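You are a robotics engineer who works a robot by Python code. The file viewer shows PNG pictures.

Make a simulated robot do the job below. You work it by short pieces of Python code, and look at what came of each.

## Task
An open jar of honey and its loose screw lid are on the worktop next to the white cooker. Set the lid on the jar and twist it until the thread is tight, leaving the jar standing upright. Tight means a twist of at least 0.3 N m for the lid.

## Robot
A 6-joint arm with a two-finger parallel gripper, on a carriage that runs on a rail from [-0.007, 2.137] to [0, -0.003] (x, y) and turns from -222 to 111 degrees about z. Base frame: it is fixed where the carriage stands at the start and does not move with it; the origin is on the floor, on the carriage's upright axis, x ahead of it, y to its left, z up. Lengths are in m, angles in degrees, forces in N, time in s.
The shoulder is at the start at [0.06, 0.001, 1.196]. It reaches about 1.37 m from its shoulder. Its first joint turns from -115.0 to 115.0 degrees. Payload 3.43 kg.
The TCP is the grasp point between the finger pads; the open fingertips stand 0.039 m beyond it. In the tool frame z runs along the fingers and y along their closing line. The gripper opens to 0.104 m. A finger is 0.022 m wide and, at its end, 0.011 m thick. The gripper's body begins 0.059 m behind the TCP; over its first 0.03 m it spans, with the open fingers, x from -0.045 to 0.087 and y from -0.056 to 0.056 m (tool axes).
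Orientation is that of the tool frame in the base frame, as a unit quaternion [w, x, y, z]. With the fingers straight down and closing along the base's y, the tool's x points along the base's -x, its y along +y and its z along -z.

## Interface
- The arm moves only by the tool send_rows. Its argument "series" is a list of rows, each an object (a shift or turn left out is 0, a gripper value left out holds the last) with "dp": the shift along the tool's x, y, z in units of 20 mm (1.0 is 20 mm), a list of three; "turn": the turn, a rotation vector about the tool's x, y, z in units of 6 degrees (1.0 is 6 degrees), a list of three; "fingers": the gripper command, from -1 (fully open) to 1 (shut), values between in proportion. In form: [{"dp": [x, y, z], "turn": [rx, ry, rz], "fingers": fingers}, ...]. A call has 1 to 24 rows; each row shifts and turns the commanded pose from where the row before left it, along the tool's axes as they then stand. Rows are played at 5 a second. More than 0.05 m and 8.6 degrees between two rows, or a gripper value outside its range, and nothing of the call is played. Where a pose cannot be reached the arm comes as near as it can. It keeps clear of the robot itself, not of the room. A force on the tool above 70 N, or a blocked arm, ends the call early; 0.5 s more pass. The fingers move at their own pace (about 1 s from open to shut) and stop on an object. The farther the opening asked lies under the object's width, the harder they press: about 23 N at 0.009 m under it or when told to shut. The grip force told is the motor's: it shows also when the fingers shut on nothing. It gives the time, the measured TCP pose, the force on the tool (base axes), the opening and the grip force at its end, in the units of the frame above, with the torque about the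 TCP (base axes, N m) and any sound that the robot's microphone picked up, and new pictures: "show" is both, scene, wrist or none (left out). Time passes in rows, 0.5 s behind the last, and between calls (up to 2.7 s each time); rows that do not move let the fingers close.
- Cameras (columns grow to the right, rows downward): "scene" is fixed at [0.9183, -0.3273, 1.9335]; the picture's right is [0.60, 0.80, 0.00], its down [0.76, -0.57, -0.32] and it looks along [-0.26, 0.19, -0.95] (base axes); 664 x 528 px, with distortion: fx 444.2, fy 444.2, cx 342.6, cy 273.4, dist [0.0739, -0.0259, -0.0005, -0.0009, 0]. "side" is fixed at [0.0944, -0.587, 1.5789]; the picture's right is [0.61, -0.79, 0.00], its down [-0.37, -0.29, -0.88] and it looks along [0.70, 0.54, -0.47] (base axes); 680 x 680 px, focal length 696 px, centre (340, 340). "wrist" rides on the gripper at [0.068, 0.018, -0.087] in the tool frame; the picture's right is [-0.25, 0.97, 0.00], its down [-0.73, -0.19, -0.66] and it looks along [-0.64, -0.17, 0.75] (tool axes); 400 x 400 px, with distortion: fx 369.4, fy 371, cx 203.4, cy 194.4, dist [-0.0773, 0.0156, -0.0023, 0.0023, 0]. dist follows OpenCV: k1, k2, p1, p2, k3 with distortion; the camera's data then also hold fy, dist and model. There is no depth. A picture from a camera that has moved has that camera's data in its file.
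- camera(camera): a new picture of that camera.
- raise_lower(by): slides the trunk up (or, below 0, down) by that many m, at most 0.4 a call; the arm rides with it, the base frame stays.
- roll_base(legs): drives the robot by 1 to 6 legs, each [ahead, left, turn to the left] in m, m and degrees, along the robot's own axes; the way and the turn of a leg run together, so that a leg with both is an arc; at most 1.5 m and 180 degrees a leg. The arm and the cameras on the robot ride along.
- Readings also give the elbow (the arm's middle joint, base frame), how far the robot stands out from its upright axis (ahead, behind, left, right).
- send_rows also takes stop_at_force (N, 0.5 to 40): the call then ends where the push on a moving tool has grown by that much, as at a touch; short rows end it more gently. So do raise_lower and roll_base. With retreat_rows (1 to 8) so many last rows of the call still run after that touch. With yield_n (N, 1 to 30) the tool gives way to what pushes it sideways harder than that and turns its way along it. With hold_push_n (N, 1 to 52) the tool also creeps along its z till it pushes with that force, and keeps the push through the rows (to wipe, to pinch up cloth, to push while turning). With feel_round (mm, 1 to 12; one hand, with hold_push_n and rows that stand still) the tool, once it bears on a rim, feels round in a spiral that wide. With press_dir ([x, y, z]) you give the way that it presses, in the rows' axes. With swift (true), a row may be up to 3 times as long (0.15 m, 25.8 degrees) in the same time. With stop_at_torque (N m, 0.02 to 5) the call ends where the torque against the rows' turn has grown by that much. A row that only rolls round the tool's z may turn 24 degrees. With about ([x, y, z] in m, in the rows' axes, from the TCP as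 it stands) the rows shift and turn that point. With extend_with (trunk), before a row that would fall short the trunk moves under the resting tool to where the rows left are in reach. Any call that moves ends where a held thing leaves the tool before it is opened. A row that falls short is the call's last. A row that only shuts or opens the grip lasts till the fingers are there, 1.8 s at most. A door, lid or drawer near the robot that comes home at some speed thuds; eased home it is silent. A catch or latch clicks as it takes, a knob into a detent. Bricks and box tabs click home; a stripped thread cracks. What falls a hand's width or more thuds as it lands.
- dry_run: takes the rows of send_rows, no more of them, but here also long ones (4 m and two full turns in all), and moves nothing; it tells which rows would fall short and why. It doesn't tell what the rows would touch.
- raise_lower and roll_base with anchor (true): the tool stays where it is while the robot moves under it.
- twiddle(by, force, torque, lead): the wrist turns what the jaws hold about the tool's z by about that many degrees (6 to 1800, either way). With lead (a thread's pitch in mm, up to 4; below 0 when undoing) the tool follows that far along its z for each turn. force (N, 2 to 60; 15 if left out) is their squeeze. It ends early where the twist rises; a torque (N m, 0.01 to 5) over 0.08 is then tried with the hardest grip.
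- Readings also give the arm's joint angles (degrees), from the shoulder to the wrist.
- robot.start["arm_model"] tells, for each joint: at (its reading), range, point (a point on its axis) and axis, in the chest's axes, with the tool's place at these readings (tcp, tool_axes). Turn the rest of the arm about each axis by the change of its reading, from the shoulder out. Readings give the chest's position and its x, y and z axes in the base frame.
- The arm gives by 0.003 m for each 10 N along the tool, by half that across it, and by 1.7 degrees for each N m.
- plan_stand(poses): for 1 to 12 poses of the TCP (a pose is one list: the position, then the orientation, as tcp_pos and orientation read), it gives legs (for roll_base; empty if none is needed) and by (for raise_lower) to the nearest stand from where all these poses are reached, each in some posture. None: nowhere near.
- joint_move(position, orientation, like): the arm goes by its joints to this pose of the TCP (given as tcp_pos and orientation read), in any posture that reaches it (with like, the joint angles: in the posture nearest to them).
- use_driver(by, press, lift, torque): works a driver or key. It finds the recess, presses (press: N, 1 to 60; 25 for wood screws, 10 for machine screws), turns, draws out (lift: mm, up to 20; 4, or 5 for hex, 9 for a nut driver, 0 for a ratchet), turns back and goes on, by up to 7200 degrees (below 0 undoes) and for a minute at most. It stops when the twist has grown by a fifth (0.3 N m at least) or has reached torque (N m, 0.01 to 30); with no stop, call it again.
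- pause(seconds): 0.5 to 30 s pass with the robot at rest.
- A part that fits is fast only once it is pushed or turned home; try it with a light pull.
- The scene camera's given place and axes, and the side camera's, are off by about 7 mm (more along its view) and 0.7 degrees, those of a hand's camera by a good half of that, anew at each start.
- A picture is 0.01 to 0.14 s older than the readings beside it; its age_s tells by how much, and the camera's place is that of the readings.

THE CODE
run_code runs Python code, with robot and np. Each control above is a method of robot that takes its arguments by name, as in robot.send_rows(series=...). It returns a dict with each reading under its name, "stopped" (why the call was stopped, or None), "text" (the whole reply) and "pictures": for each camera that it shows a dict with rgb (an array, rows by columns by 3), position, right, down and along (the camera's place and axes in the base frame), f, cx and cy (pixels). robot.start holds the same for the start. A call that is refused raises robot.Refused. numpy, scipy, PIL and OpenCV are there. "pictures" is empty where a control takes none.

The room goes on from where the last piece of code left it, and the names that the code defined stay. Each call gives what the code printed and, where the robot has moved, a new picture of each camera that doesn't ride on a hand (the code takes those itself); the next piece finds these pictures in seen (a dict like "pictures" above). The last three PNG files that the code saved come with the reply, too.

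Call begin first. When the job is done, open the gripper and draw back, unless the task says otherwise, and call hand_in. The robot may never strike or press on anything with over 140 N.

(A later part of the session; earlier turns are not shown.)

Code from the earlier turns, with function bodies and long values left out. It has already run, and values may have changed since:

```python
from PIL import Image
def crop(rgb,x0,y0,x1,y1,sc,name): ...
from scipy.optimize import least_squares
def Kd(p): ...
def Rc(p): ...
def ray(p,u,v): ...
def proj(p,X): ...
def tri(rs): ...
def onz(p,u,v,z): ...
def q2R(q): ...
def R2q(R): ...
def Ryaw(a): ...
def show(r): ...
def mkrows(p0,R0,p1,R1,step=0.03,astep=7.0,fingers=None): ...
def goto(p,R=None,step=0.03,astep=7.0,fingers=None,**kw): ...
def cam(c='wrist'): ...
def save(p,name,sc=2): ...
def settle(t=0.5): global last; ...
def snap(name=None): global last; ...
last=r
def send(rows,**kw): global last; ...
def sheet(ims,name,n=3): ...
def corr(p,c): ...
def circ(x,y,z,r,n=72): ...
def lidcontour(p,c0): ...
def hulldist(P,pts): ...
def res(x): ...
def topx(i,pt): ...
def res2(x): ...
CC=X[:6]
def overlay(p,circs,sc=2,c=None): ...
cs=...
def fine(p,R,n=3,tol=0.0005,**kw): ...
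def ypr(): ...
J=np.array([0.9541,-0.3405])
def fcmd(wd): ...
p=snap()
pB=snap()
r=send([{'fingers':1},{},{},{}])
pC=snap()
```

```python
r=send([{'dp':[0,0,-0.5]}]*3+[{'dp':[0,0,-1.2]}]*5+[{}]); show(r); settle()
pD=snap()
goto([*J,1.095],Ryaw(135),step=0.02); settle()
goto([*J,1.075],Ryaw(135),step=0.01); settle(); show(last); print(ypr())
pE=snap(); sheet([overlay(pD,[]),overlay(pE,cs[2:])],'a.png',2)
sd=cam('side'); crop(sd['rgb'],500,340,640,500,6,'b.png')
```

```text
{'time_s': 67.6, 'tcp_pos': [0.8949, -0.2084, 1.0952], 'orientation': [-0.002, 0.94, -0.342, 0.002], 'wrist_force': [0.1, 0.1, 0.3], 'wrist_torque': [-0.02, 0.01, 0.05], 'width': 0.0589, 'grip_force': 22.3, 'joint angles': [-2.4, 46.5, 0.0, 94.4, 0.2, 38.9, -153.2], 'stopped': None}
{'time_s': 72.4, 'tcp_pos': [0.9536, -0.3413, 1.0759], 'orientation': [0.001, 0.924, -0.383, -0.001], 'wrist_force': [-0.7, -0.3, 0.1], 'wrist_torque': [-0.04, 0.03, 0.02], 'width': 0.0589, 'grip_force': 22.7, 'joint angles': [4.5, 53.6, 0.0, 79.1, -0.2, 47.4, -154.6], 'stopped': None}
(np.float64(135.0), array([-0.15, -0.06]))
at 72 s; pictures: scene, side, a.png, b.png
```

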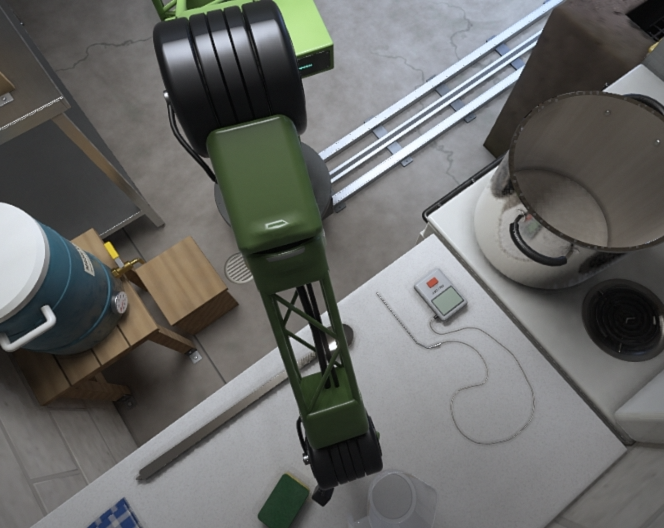

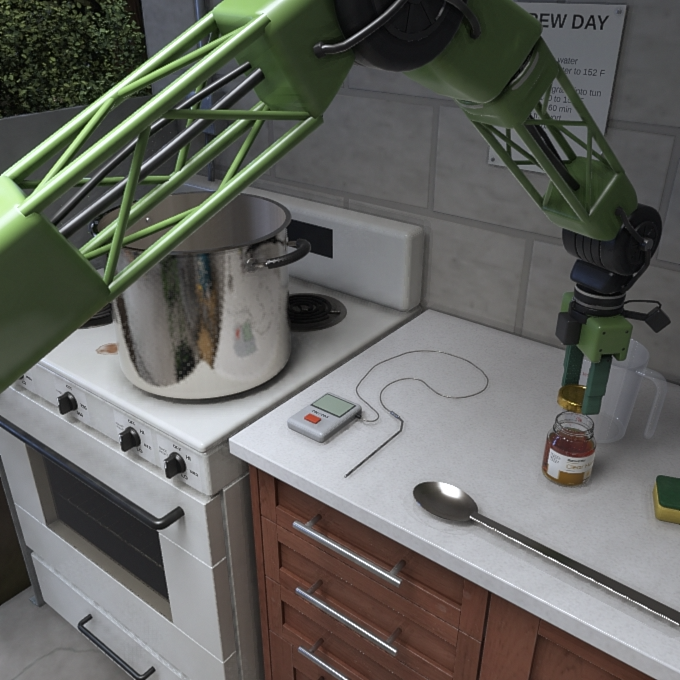

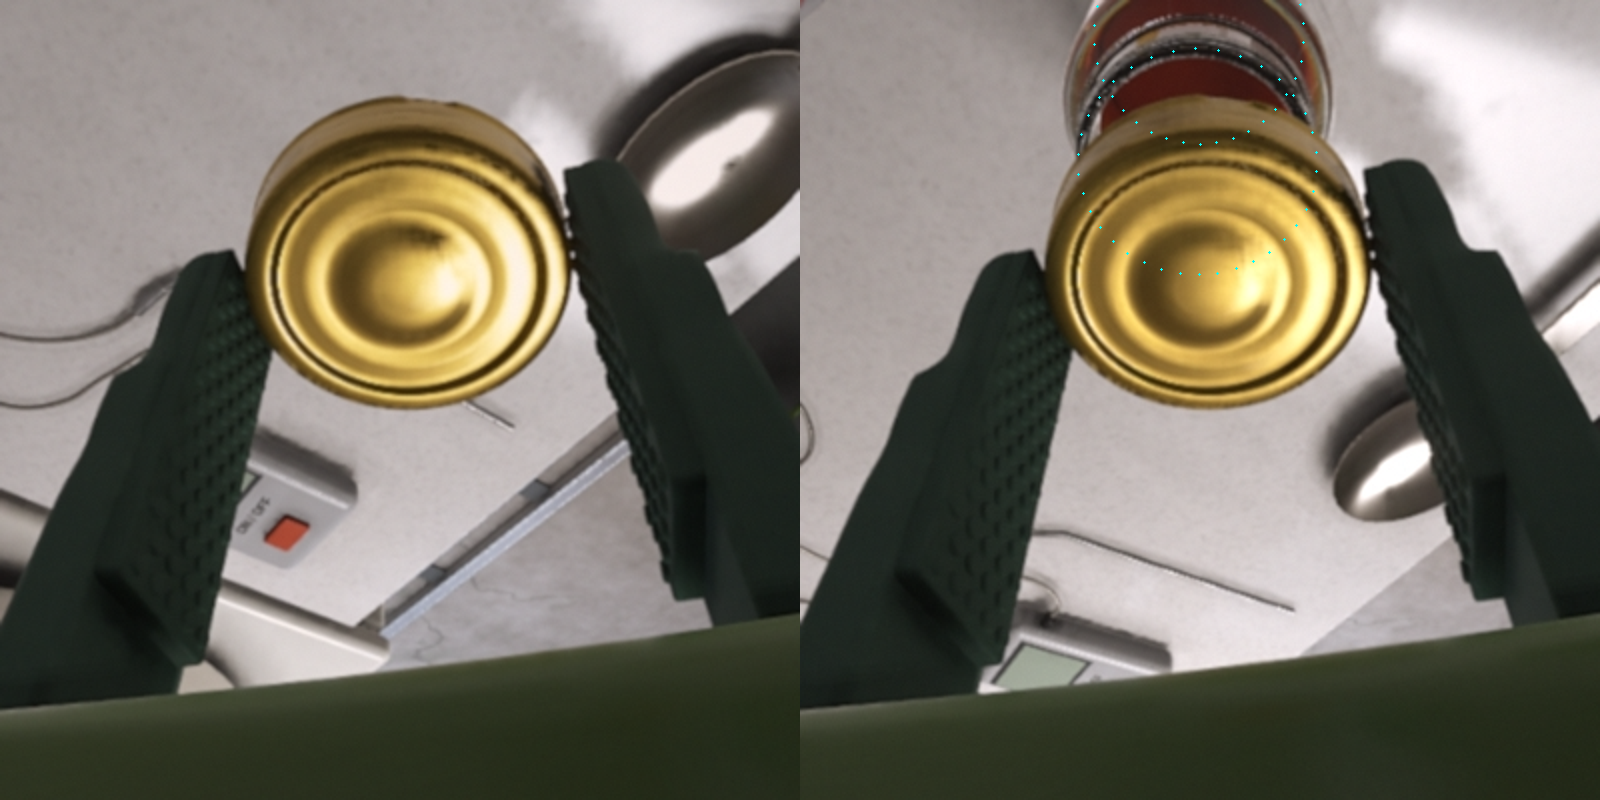

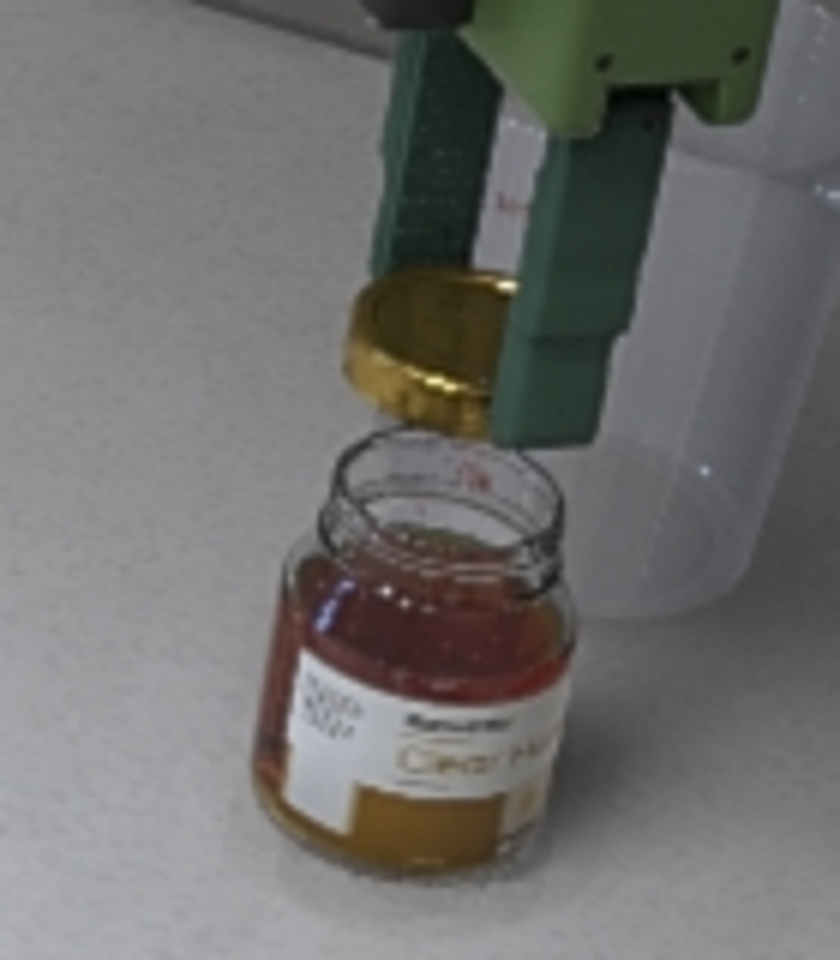

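```python
hv=[pE]
for k in range(3):
    send([{'turn':[0,0,2.5]}]*6+[{}]); settle(); hv.append(snap()); print(last['tcp_pos'],ypr())
def zoomv(p,x0=120,x1=280,y0=0,y1=110,sc=5):
    return np.array(Image.fromarray(p['rgb'][y0:y1,x0:x1]).resize(((x1-x0)*sc,(y1-y0)*sc),Image.BICUBIC))
sheet([zoomv(p) for p in hv],'a.png',2)
```

```text
[0.9523, -0.3409, 1.0735] (np.float64(45.0), array([0., 0.]))
[0.952, -0.3413, 1.0736] (np.float64(-44.9), array([-0.06,  0.15]))
[0.9529, -0.3408, 1.0733] (np.float64(-135.1), array([0., 0.]))
at 79 s; pictures: scene, side, a.png
```

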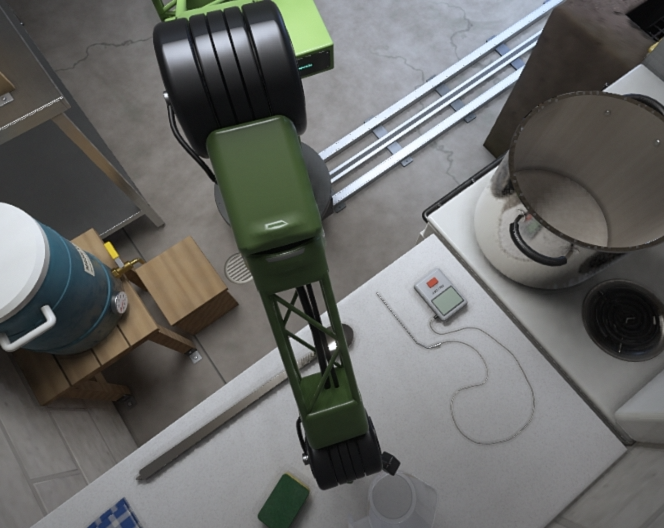

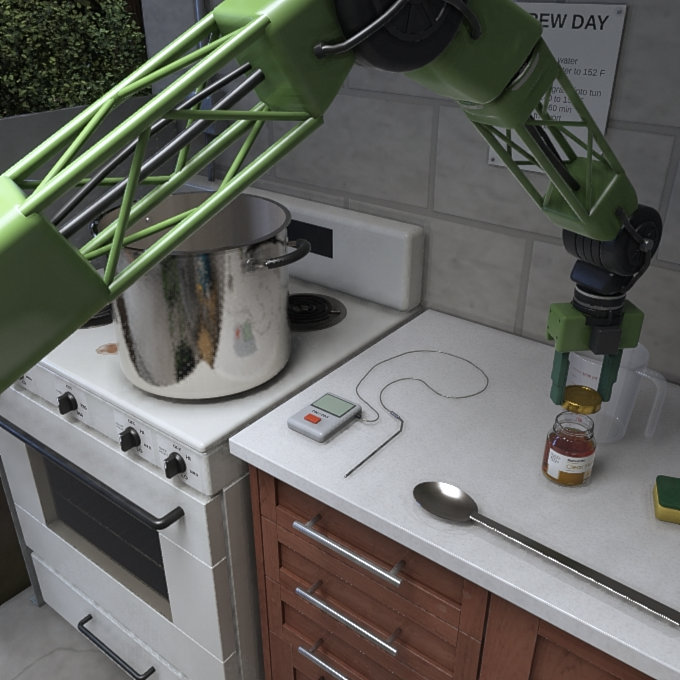

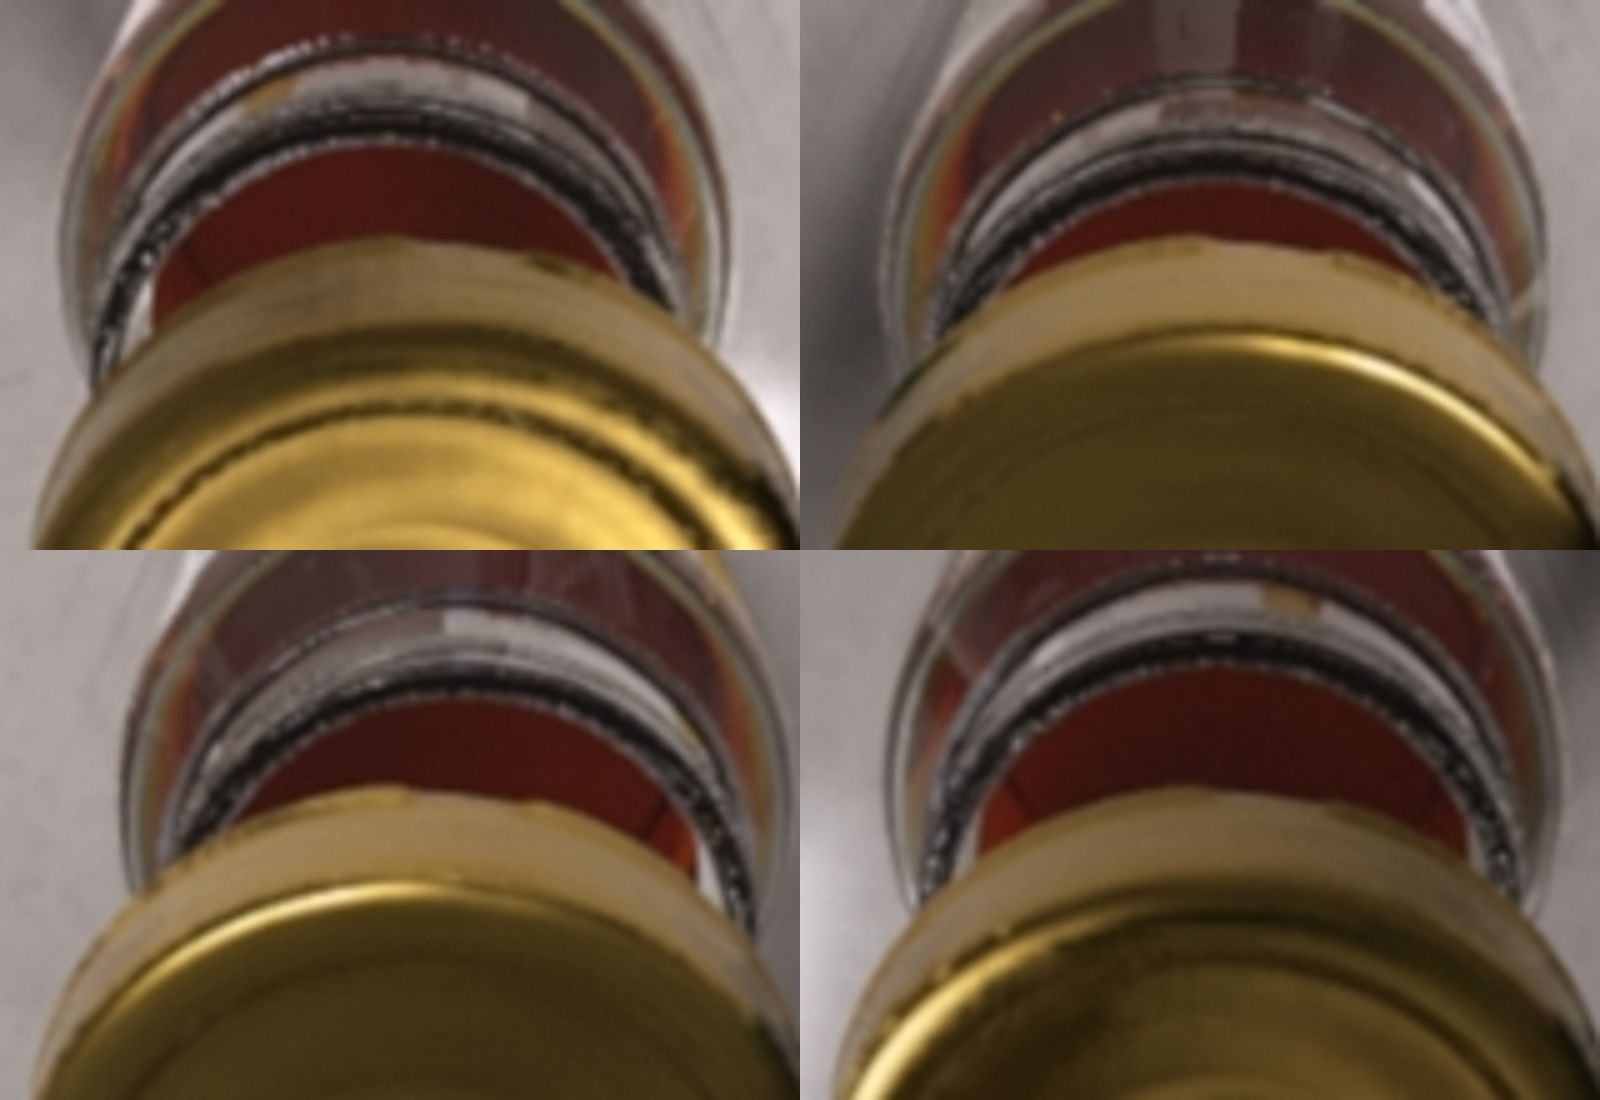

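```python
inn=[[(160,275),(200,225),(290,168),(390,147),(480,163),(560,205),(612,265)],
[(1020,275),(1100,213),(1215,183),(1330,207),(1415,270)],
[(240,820),(300,757),(380,714),(465,699),(560,720),(640,775),(690,840)],
[(985,820),(1040,740),(1130,685),(1225,668),(1320,688),(1410,745),(1465,820)]]
body=[[(56,255),(735,250)],[(880,290),(1549,290)],[(120,810),(794,790)],[(882,790),(1566,790)]]
def tp(i,pt): return np.array([120+(pt[0]-800*(i%2)+.5)/5-.5,(pt[1]-550*(i//2)+.5)/5-.5])
def res3(x):
    out=[]
    for i in range(4):
        q=corr(hv[i],CC+np.r_[x[5:8],0,0,0])
        out.append(hulldist(proj(q,circ(x[0],x[1],x[2],x[3])),np.array([tp(i,p) for p in inn[i]])))
        out.append(hulldist(proj(q,circ(x[0],x[1],x[2]-0.03,x[4])),np.array([tp(i,p) for p in body[i]])))
    out.append(x[5:8]/0.003)
    return np.concatenate(out)
f=least_squares(res3,[0.954,-0.3405,1.005,0.023,0.034,0,0,0],x_scale=0.001); print(f.x.round(4),f.fun.round(1))
J2=f.x[:2]
```

```text
[ 9.546e-01 -3.411e-01  9.940e-01  2.450e-02  3.650e-02  1.000e-04
 -3.900e-03 -3.300e-03] [ 0.9  0.2 -0.7 -0.5 -0.6  0.  -0.   0.   1.  -1.7 -1.4 -0.3  0.5  1.2
 -0.9  0.8  1.2  0.5  0.2  0.  -1.2 -2.4 -2.2  0.5 -1.2 -0.   0.8  1.1
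  1.3  0.9  0.9  1.1 -0.9  0.6  0.  -1.3 -1.1]
at 79 s; pictures: none, as the robot has not moved
```

```python
goto([0.9552,-0.3411,1.062],Ryaw(-135),step=0.004); settle(); 
hv2=[snap()]; print(last['tcp_pos'],ypr())
for k in range(3):
    send([{'turn':[0,0,-2.5]}]*6+[{}]); settle(); hv2.append(snap()); print(last['tcp_pos'],ypr())
hv2=hv2[::-1]
sheet([zoomv(p) for p in hv2],'a.png',2)
sd=cam('side'); crop(sd['rgb'],500,340,640,500,6,'b.png')
```

```text
[0.9548, -0.3419, 1.0636] (np.float64(-135.0), array([0., 0.]))
[0.9562, -0.3416, 1.0639] (np.float64(-45.2), array([0.15, 0.06]))
[0.954, -0.3417, 1.0646] (np.float64(44.7), array([ 0.19, -0.17]))
[0.955, -0.3422, 1.0644] (np.float64(134.7), array([-0.09, -0.21]))
at 87 s; pictures: scene, side, a.png, b.png
```

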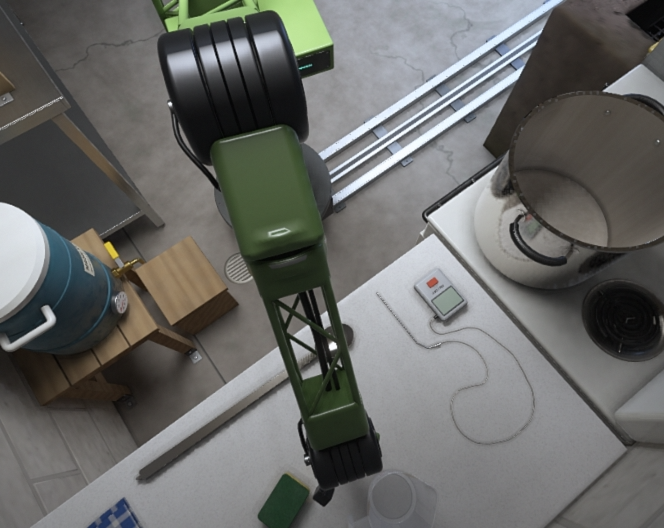

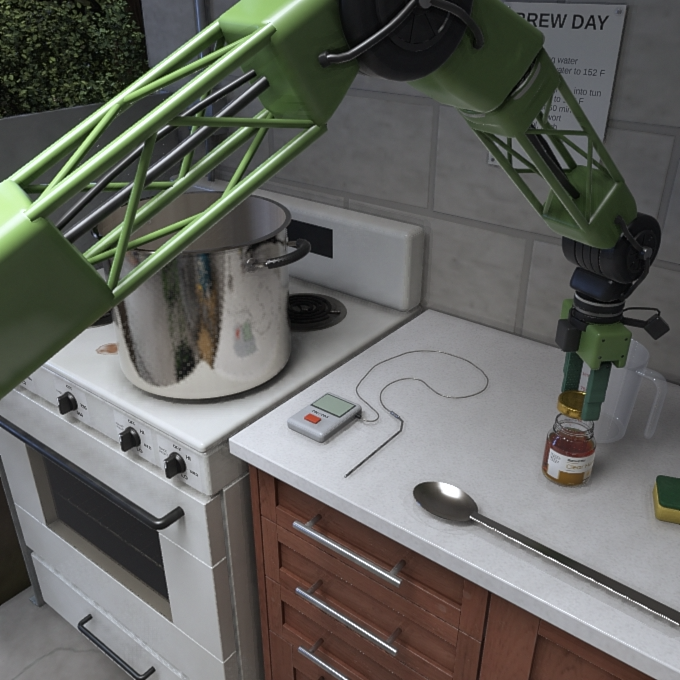

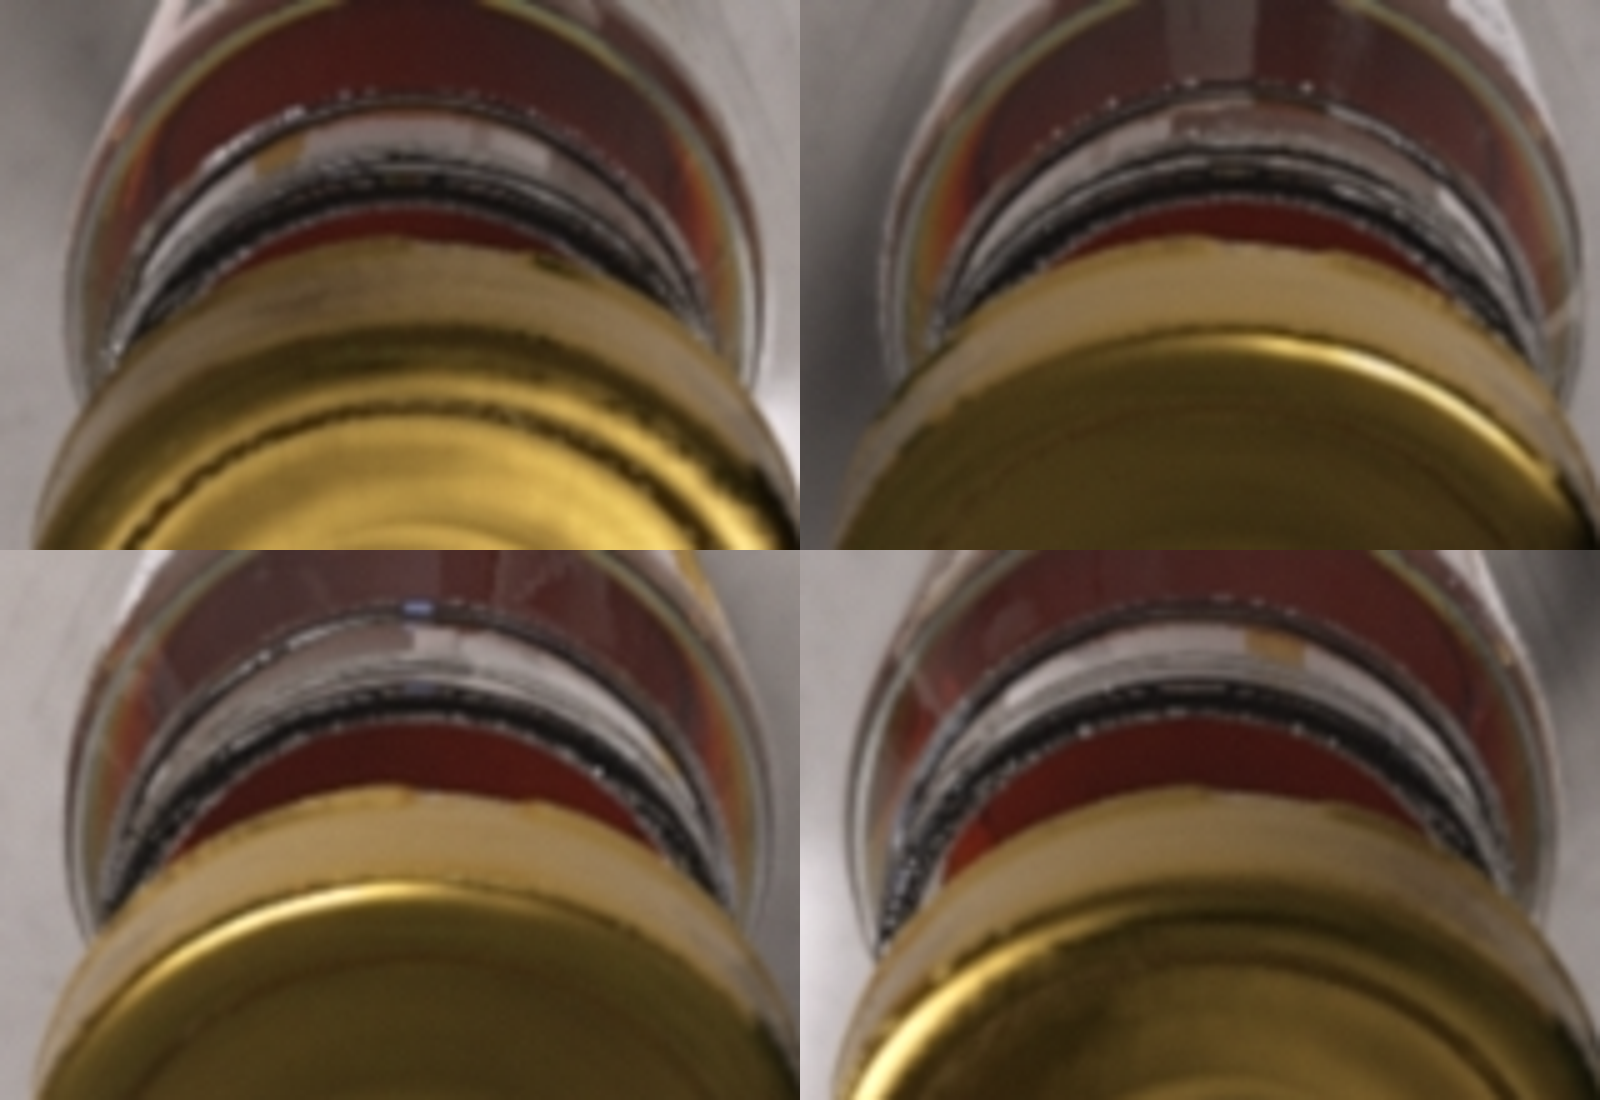

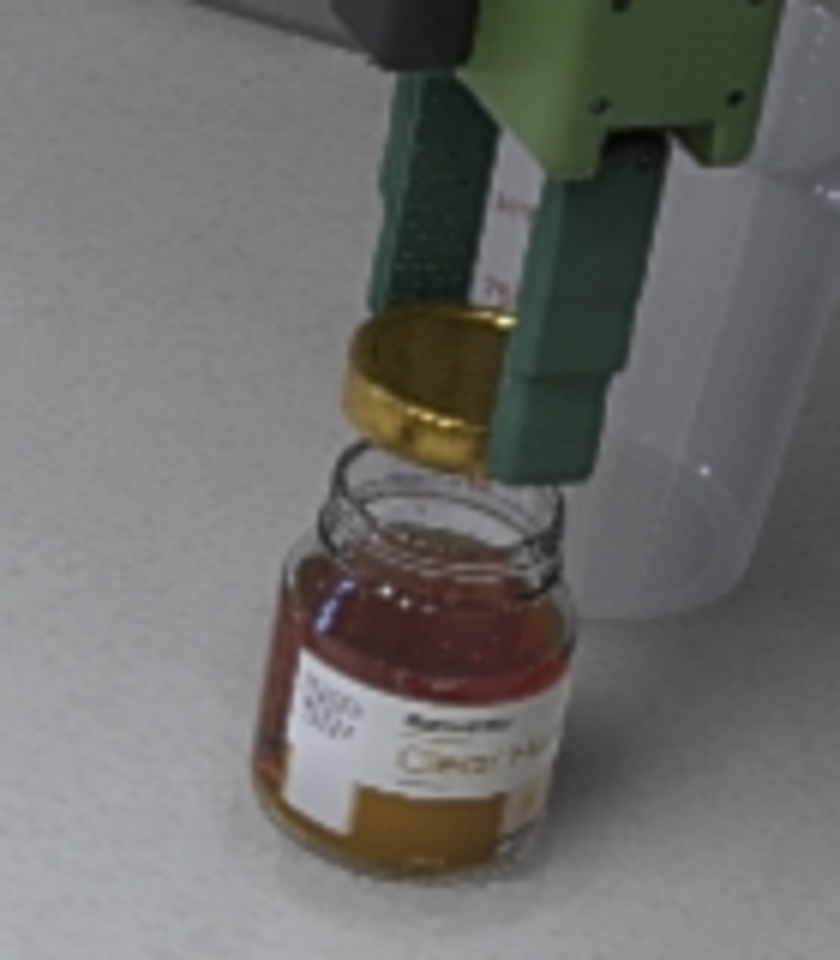

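```python
JC=np.array([0.9544,-0.3408])
goto([*JC,1.054],Ryaw(135),step=0.003); settle(); show(last); print(ypr())
p1=snap()
e=JC-np.array(last['tcp_pos'][:2]); print(e)
r=goto([*JC,1.024],Ryaw(135),step=0.0015,stop_at_force=3); show(r); settle(); show(last); print(last['mean force'],ypr())
p2=snap()
sheet([zoomv(p1,110,300,0,220,4),zoomv(p2,110,300,0,220,4)],'a.png',2)
sd=cam('side'); crop(sd['rgb'],500,340,640,500,6,'b.png')
```

```text
{'time_s': 88.9, 'tcp_pos': [0.9538, -0.3402, 1.053], 'orientation': [0.0, 0.925, -0.381, 0.001], 'wrist_force': [0.3, -0.1, 0.5], 'wrist_torque': [0.01, -0.02, 0.02], 'width': 0.0589, 'grip_force': 22.4, 'joint angles': [4.4, 54.9, 0.0, 79.3, -0.1, 45.8, -155.0], 'stopped': None}
(np.float64(135.2), array([ 0.11, -0.04]))
[ 0.0006 -0.0006]
STOPPED stopped in row 10: the force on the tool changed by as much as was asked; the commanded pose now lies on the row's line, as far along as the tool got
{'time_s': 91.3, 'tcp_pos': [0.9544, -0.338, 1.042], 'orientation': [0.0, 0.925, -0.381, 0.001], 'wrist_force': [0.7, 0.8, 0.7], 'wrist_torque': [0.02, 0.01, 0.02], 'width': 0.0589, 'grip_force': 22.5, 'joint angles': [4.4, 55.5, 0.0, 79.4, -0.1, 45.1, -155.0], 'stopped': "stopped in row 10: the force on the tool changed by as much as was asked; the commanded pose now lies on the row's line, as far along as the tool got"}
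{'time_s': 91.8, 'tcp_pos': [0.9544, -0.338, 1.042], 'orientation': [0.0, 0.925, -0.381, 0.001], 'wrist_force': [-0.6, -1.6, -0.4], 'wrist_torque': [-0.01, -0.02, 0.0], 'width': 0.0589, 'grip_force': 22.8, 'joint angles': [4.4, 55.5, 0.0, 79.4, -0.1, 45.1, -155.0], 'stopped': None}
[0.11, 0.11, -0.05] (np.float64(135.2), array([ 0.11, -0.04]))
at 92 s; pictures: scene, side, a.png, b.png
```

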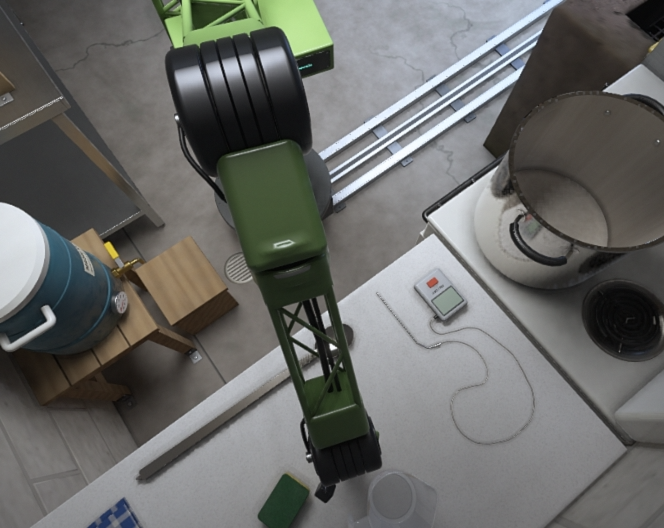

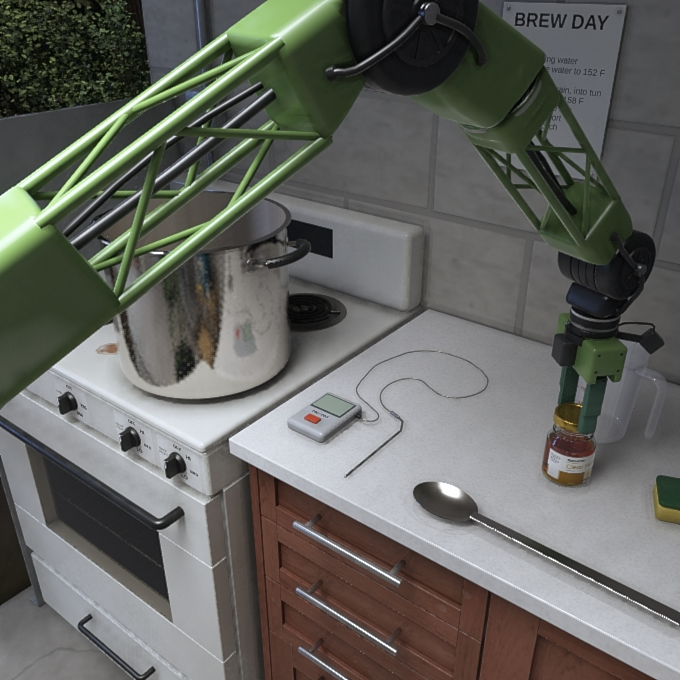

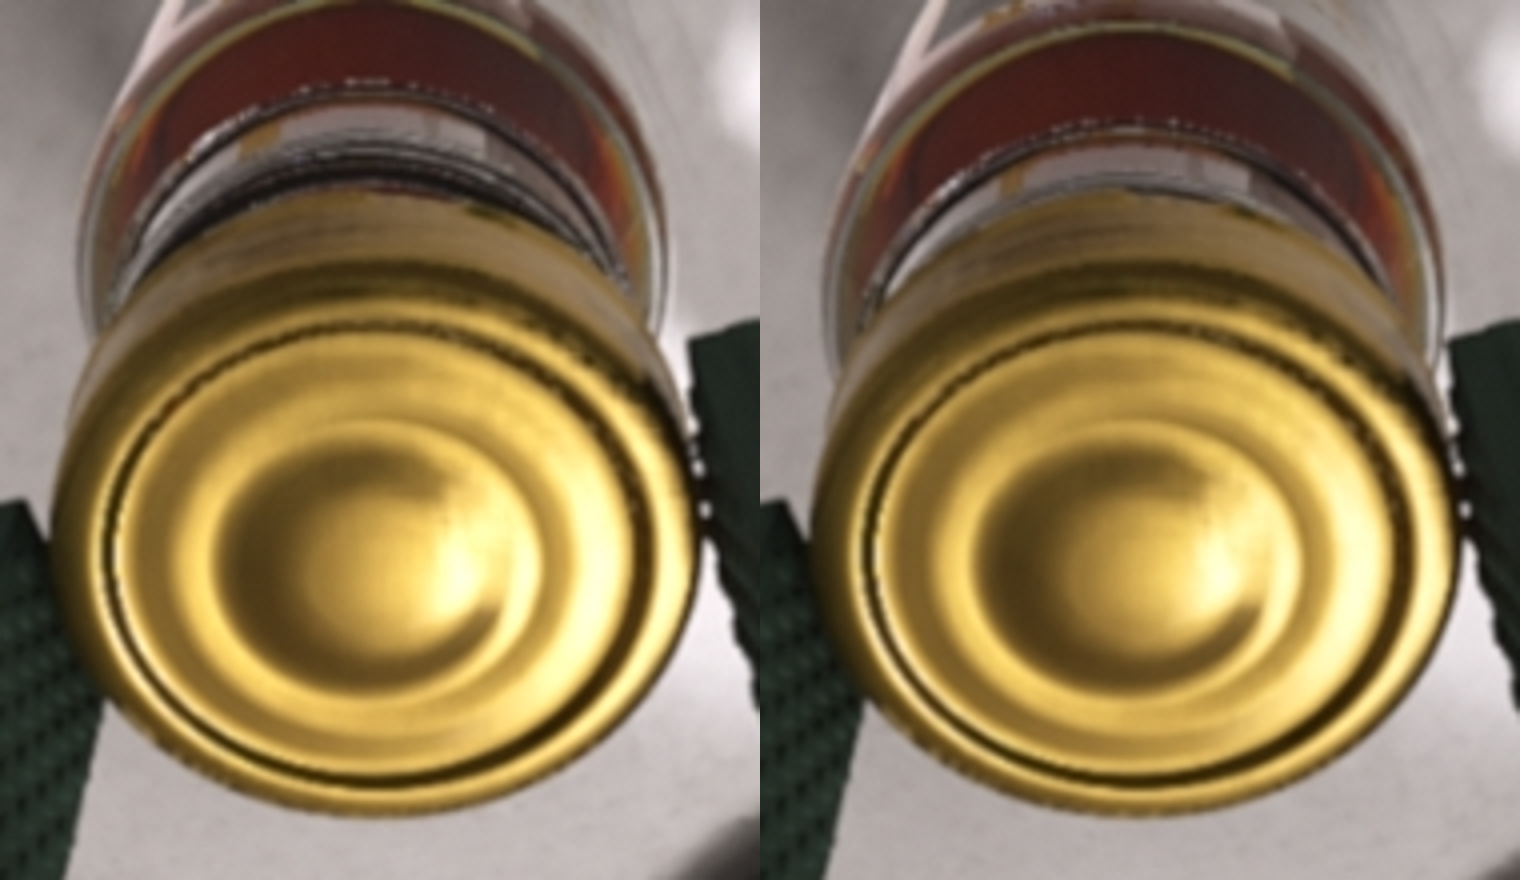

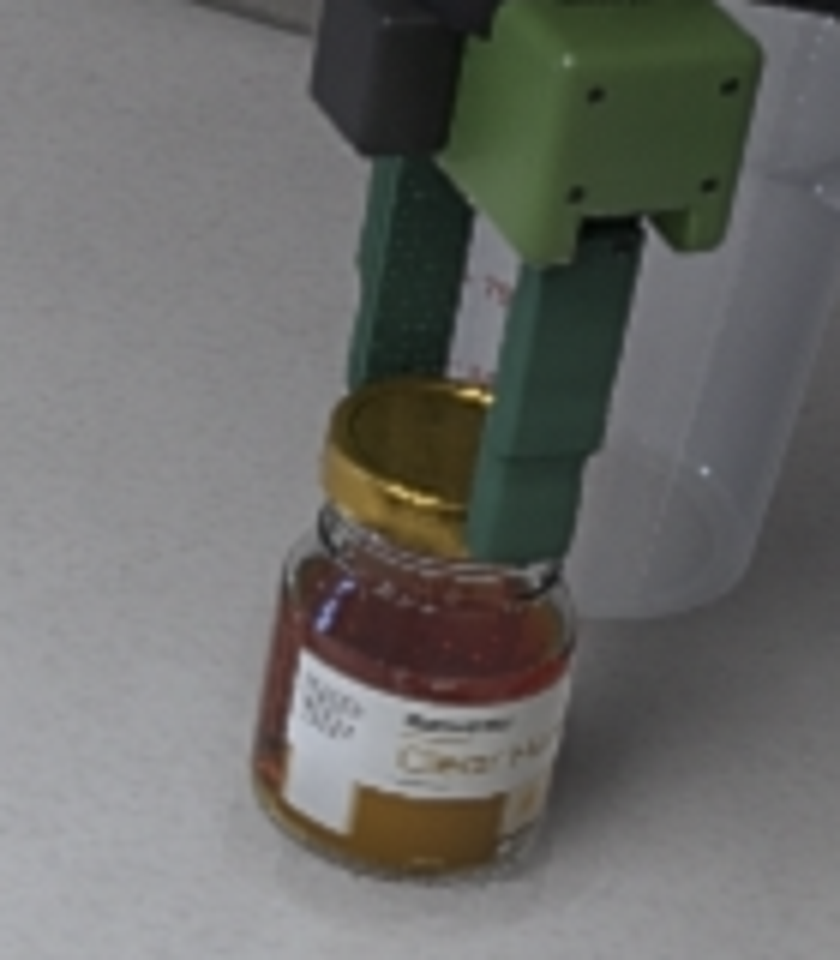

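```python
goto([*JC,1.0445],Ryaw(135),step=0.002); settle(); show(last); print(ypr())
e=JC-np.array(last['tcp_pos'][:2]); print(e)
if np.linalg.norm(e)>0.0008:
    goto([*(JC-e*0.3),last['tcp_pos'][2]],Ryaw(135),step=0.001); settle(); show(last)
p1=snap()
r=send([{'dp':[0,0,0.05]}]*14,stop_at_force=3); show(r); settle(); show(last); print(last['mean force'],ypr())
p2=snap()
sheet([zoomv(p1,110,300,0,220,4),zoomv(p2,110,300,0,220,4)],'a.png',2)
sd=cam('side'); crop(sd['rgb'],500,340,640,500,6,'b.png')
```

```text
{'time_s': 93.0, 'tcp_pos': [0.9543, -0.3422, 1.0446], 'orientation': [0.0, 0.925, -0.381, 0.001], 'wrist_force': [-0.9, 0.0, -0.6], 'wrist_torque': [-0.01, 0.01, -0.02], 'width': 0.0589, 'grip_force': 22.8, 'joint angles': [4.6, 55.4, 0.0, 79.2, -0.1, 45.4, -155.1], 'stopped': None}
(np.float64(135.2), array([ 0.11, -0.04]))
[1.0e-04 1.4e-03]
{'time_s': 94.0, 'tcp_pos': [0.9566, -0.3415, 1.0442], 'orientation': [0.001, 0.923, -0.385, -0.004], 'wrist_force': [-0.5, 0.0, 0.0], 'wrist_torque': [-0.01, 0.0, 0.02], 'width': 0.0589, 'grip_force': 23.6, 'joint angles': [4.6, 55.5, 0.0, 78.8, 0.1, 46.1, -154.7], 'stopped': None}
{'time_s': 96.6, 'tcp_pos': [0.9543, -0.3425, 1.035], 'orientation': [0.0, 0.923, -0.385, -0.003], 'wrist_force': [-0.6, 0.4, 0.7], 'wrist_torque': [-0.02, 0.02, 0.0], 'width': 0.0589, 'grip_force': 22.8, 'joint angles': [4.6, 56.1, 0.0, 79.1, 0.1, 45.3, -154.9], 'stopped': "stopped in row 10: the force on the tool changed by as much as was asked; the commanded pose now lies on the row's line, as far along as the tool got"}
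{'time_s': 97.1, 'tcp_pos': [0.9543, -0.3425, 1.035], 'orientation': [0.0, 0.923, -0.385, -0.003], 'wrist_force': [-0.7, 0.4, 0.4], 'wrist_torque': [0.01, 0.0, 0.0], 'width': 0.0589, 'grip_force': 22.8, 'joint angles': [4.6, 56.1, 0.0, 79.1, 0.1, 45.3, -154.9], 'stopped': None}
[-0.45, 0.78, 0.2] (np.float64(134.7), array([-0.32,  0.13]))
at 97 s; pictures: scene, side, a.png, b.png
```

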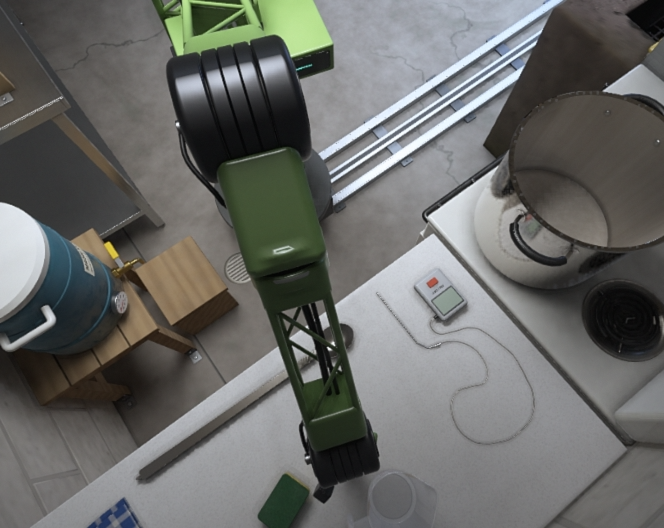

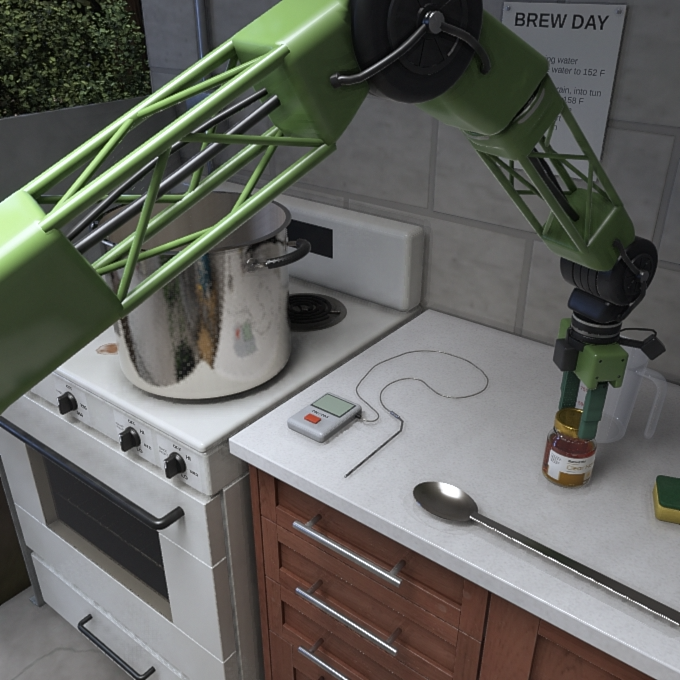

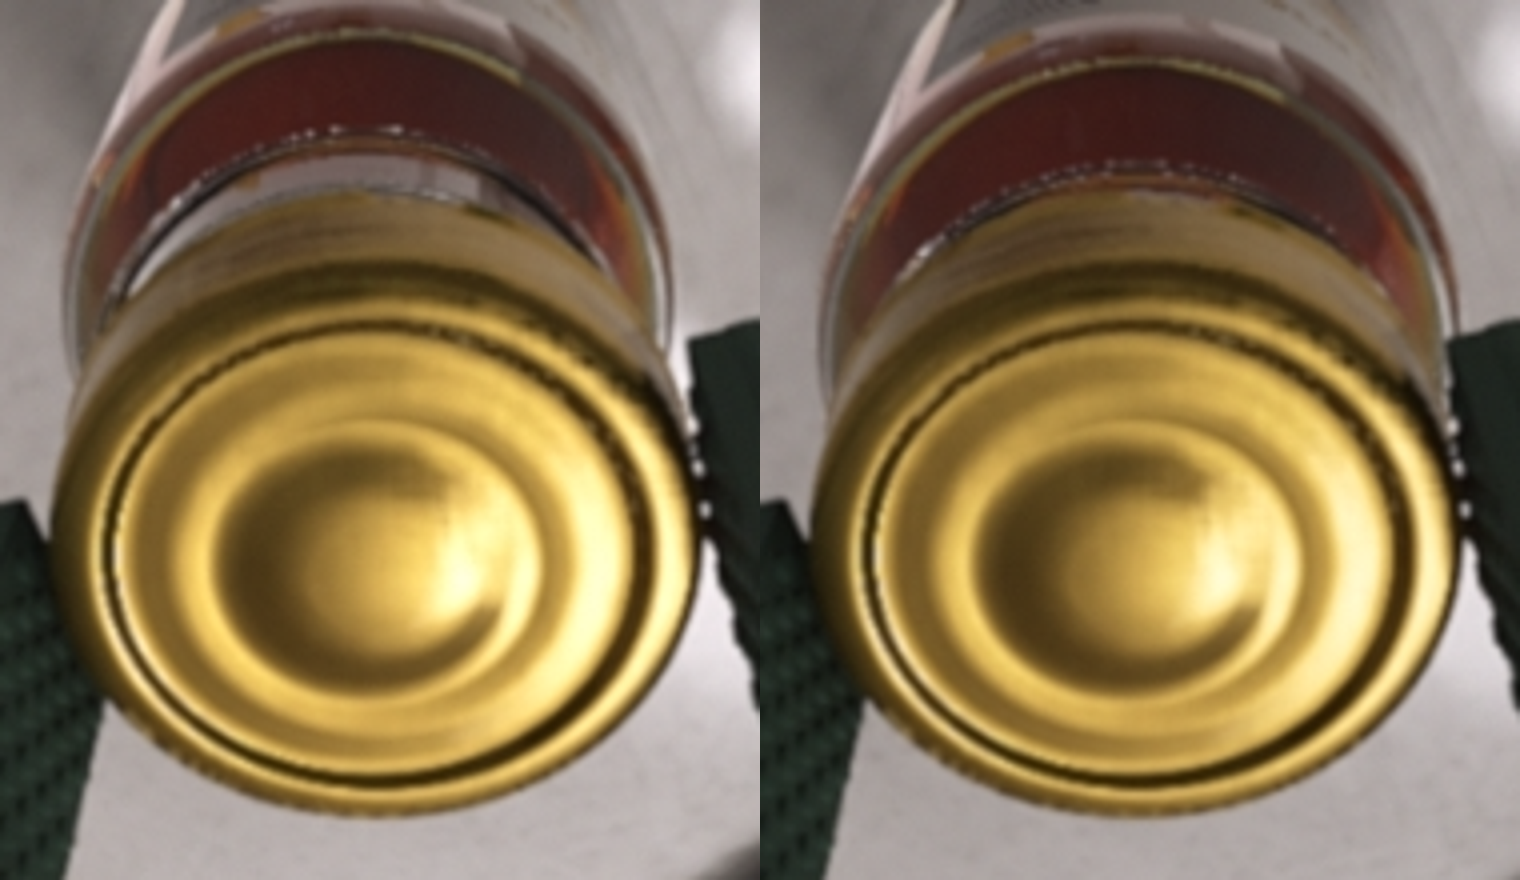

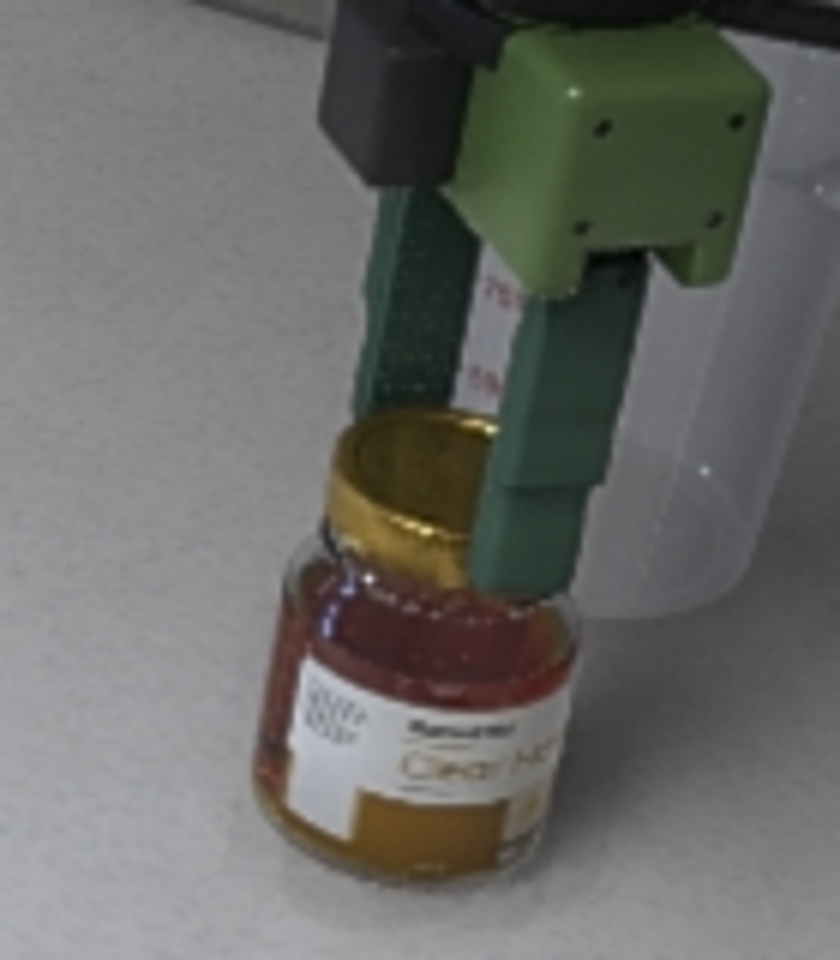

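```python
def brief(r):
    print('t',r['time_s'],'pos',r['tcp_pos'],'yaw',ypr(),'F',r['wrist_force'],r.get('mean force'),'T',r['wrist_torque'],'w',r['width'],'j7',r['joint angles'][-1],r['stopped'])
    for l in r['text'].split('\n'):
        if any(k in l for k in ['sound','click','crack','thud','slid','push','heard']): print('   ',l)
def look():
    p=snap(); sd=cam('side')
    a=np.array(Image.fromarray(sd['rgb'][380:500,520:620]).resize((733,880),Image.BICUBIC))
    b=zoomv(p,110,300,0,220,4)
    Image.fromarray(np.hstack([a,b])).save('a.png'); return p,sd
r=send([{}]*5,hold_push_n=8); print(r['text'])
for i in range(2):
    r=send([{'turn':[0,0,1]}]*5+[{},{}],hold_push_n=8,stop_at_torque=0.15); brief(r)
    if r['stopped']: break
_=look()
```

```text
time_s: 98.3
tcp_pos: [0.9539, -0.3421, 1.0349]
orientation: [0.001, 0.923, -0.385, -0.003]
wrist_force: [-0.9, 0.2, 7.7]
mean force: [-1.44, 0.83, 6.74]
wrist_torque: [-0.06, 0.0, 0.05]
width: 0.0589
grip_force: 22.2
joint angles: [4.6, 56.1, 0.0, 79.1, -0.1, 45.1, -154.6]
elbow: [0.623, -0.218, 1.5434]
joints allow a turn about the tool's z of: [320.0, -10.0]
trunk travel left (down, up): [-0.811, 0.179]
robot x, y, heading: [-0.0022, 0.0001, -15.3]
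stands out: [1.086, 0.768, 2.315, 0.261]
chest position: [0.0001, 0.0004, 1.1949]
chest axes: [[0.9639, -0.2663, 0.0005], [0.2663, 0.9639, -0.0001], [-0.0004, 0.0002, 1.0]]
t 100.0 pos [0.9534, -0.3422, 1.0344] yaw (np.float64(104.8), array([-0.41,  0.03])) F [-2.5, -1.5, 8.9] [-1.23, 0.19, 7.55] T [-0.02, 0.15, 0.07] w 0.0589 j7 -124.8 None
t 101.6 pos [0.9535, -0.3405, 1.035] yaw (np.float64(74.6), array([-0.12,  0.34])) F [0.3, 2.0, 8.9] [-0.4, 1.39, 8.02] T [0.06, 0.05, 0.07] w 0.0589 j7 -95.0 None
at 102 s; pictures: scene, side, a.png
```

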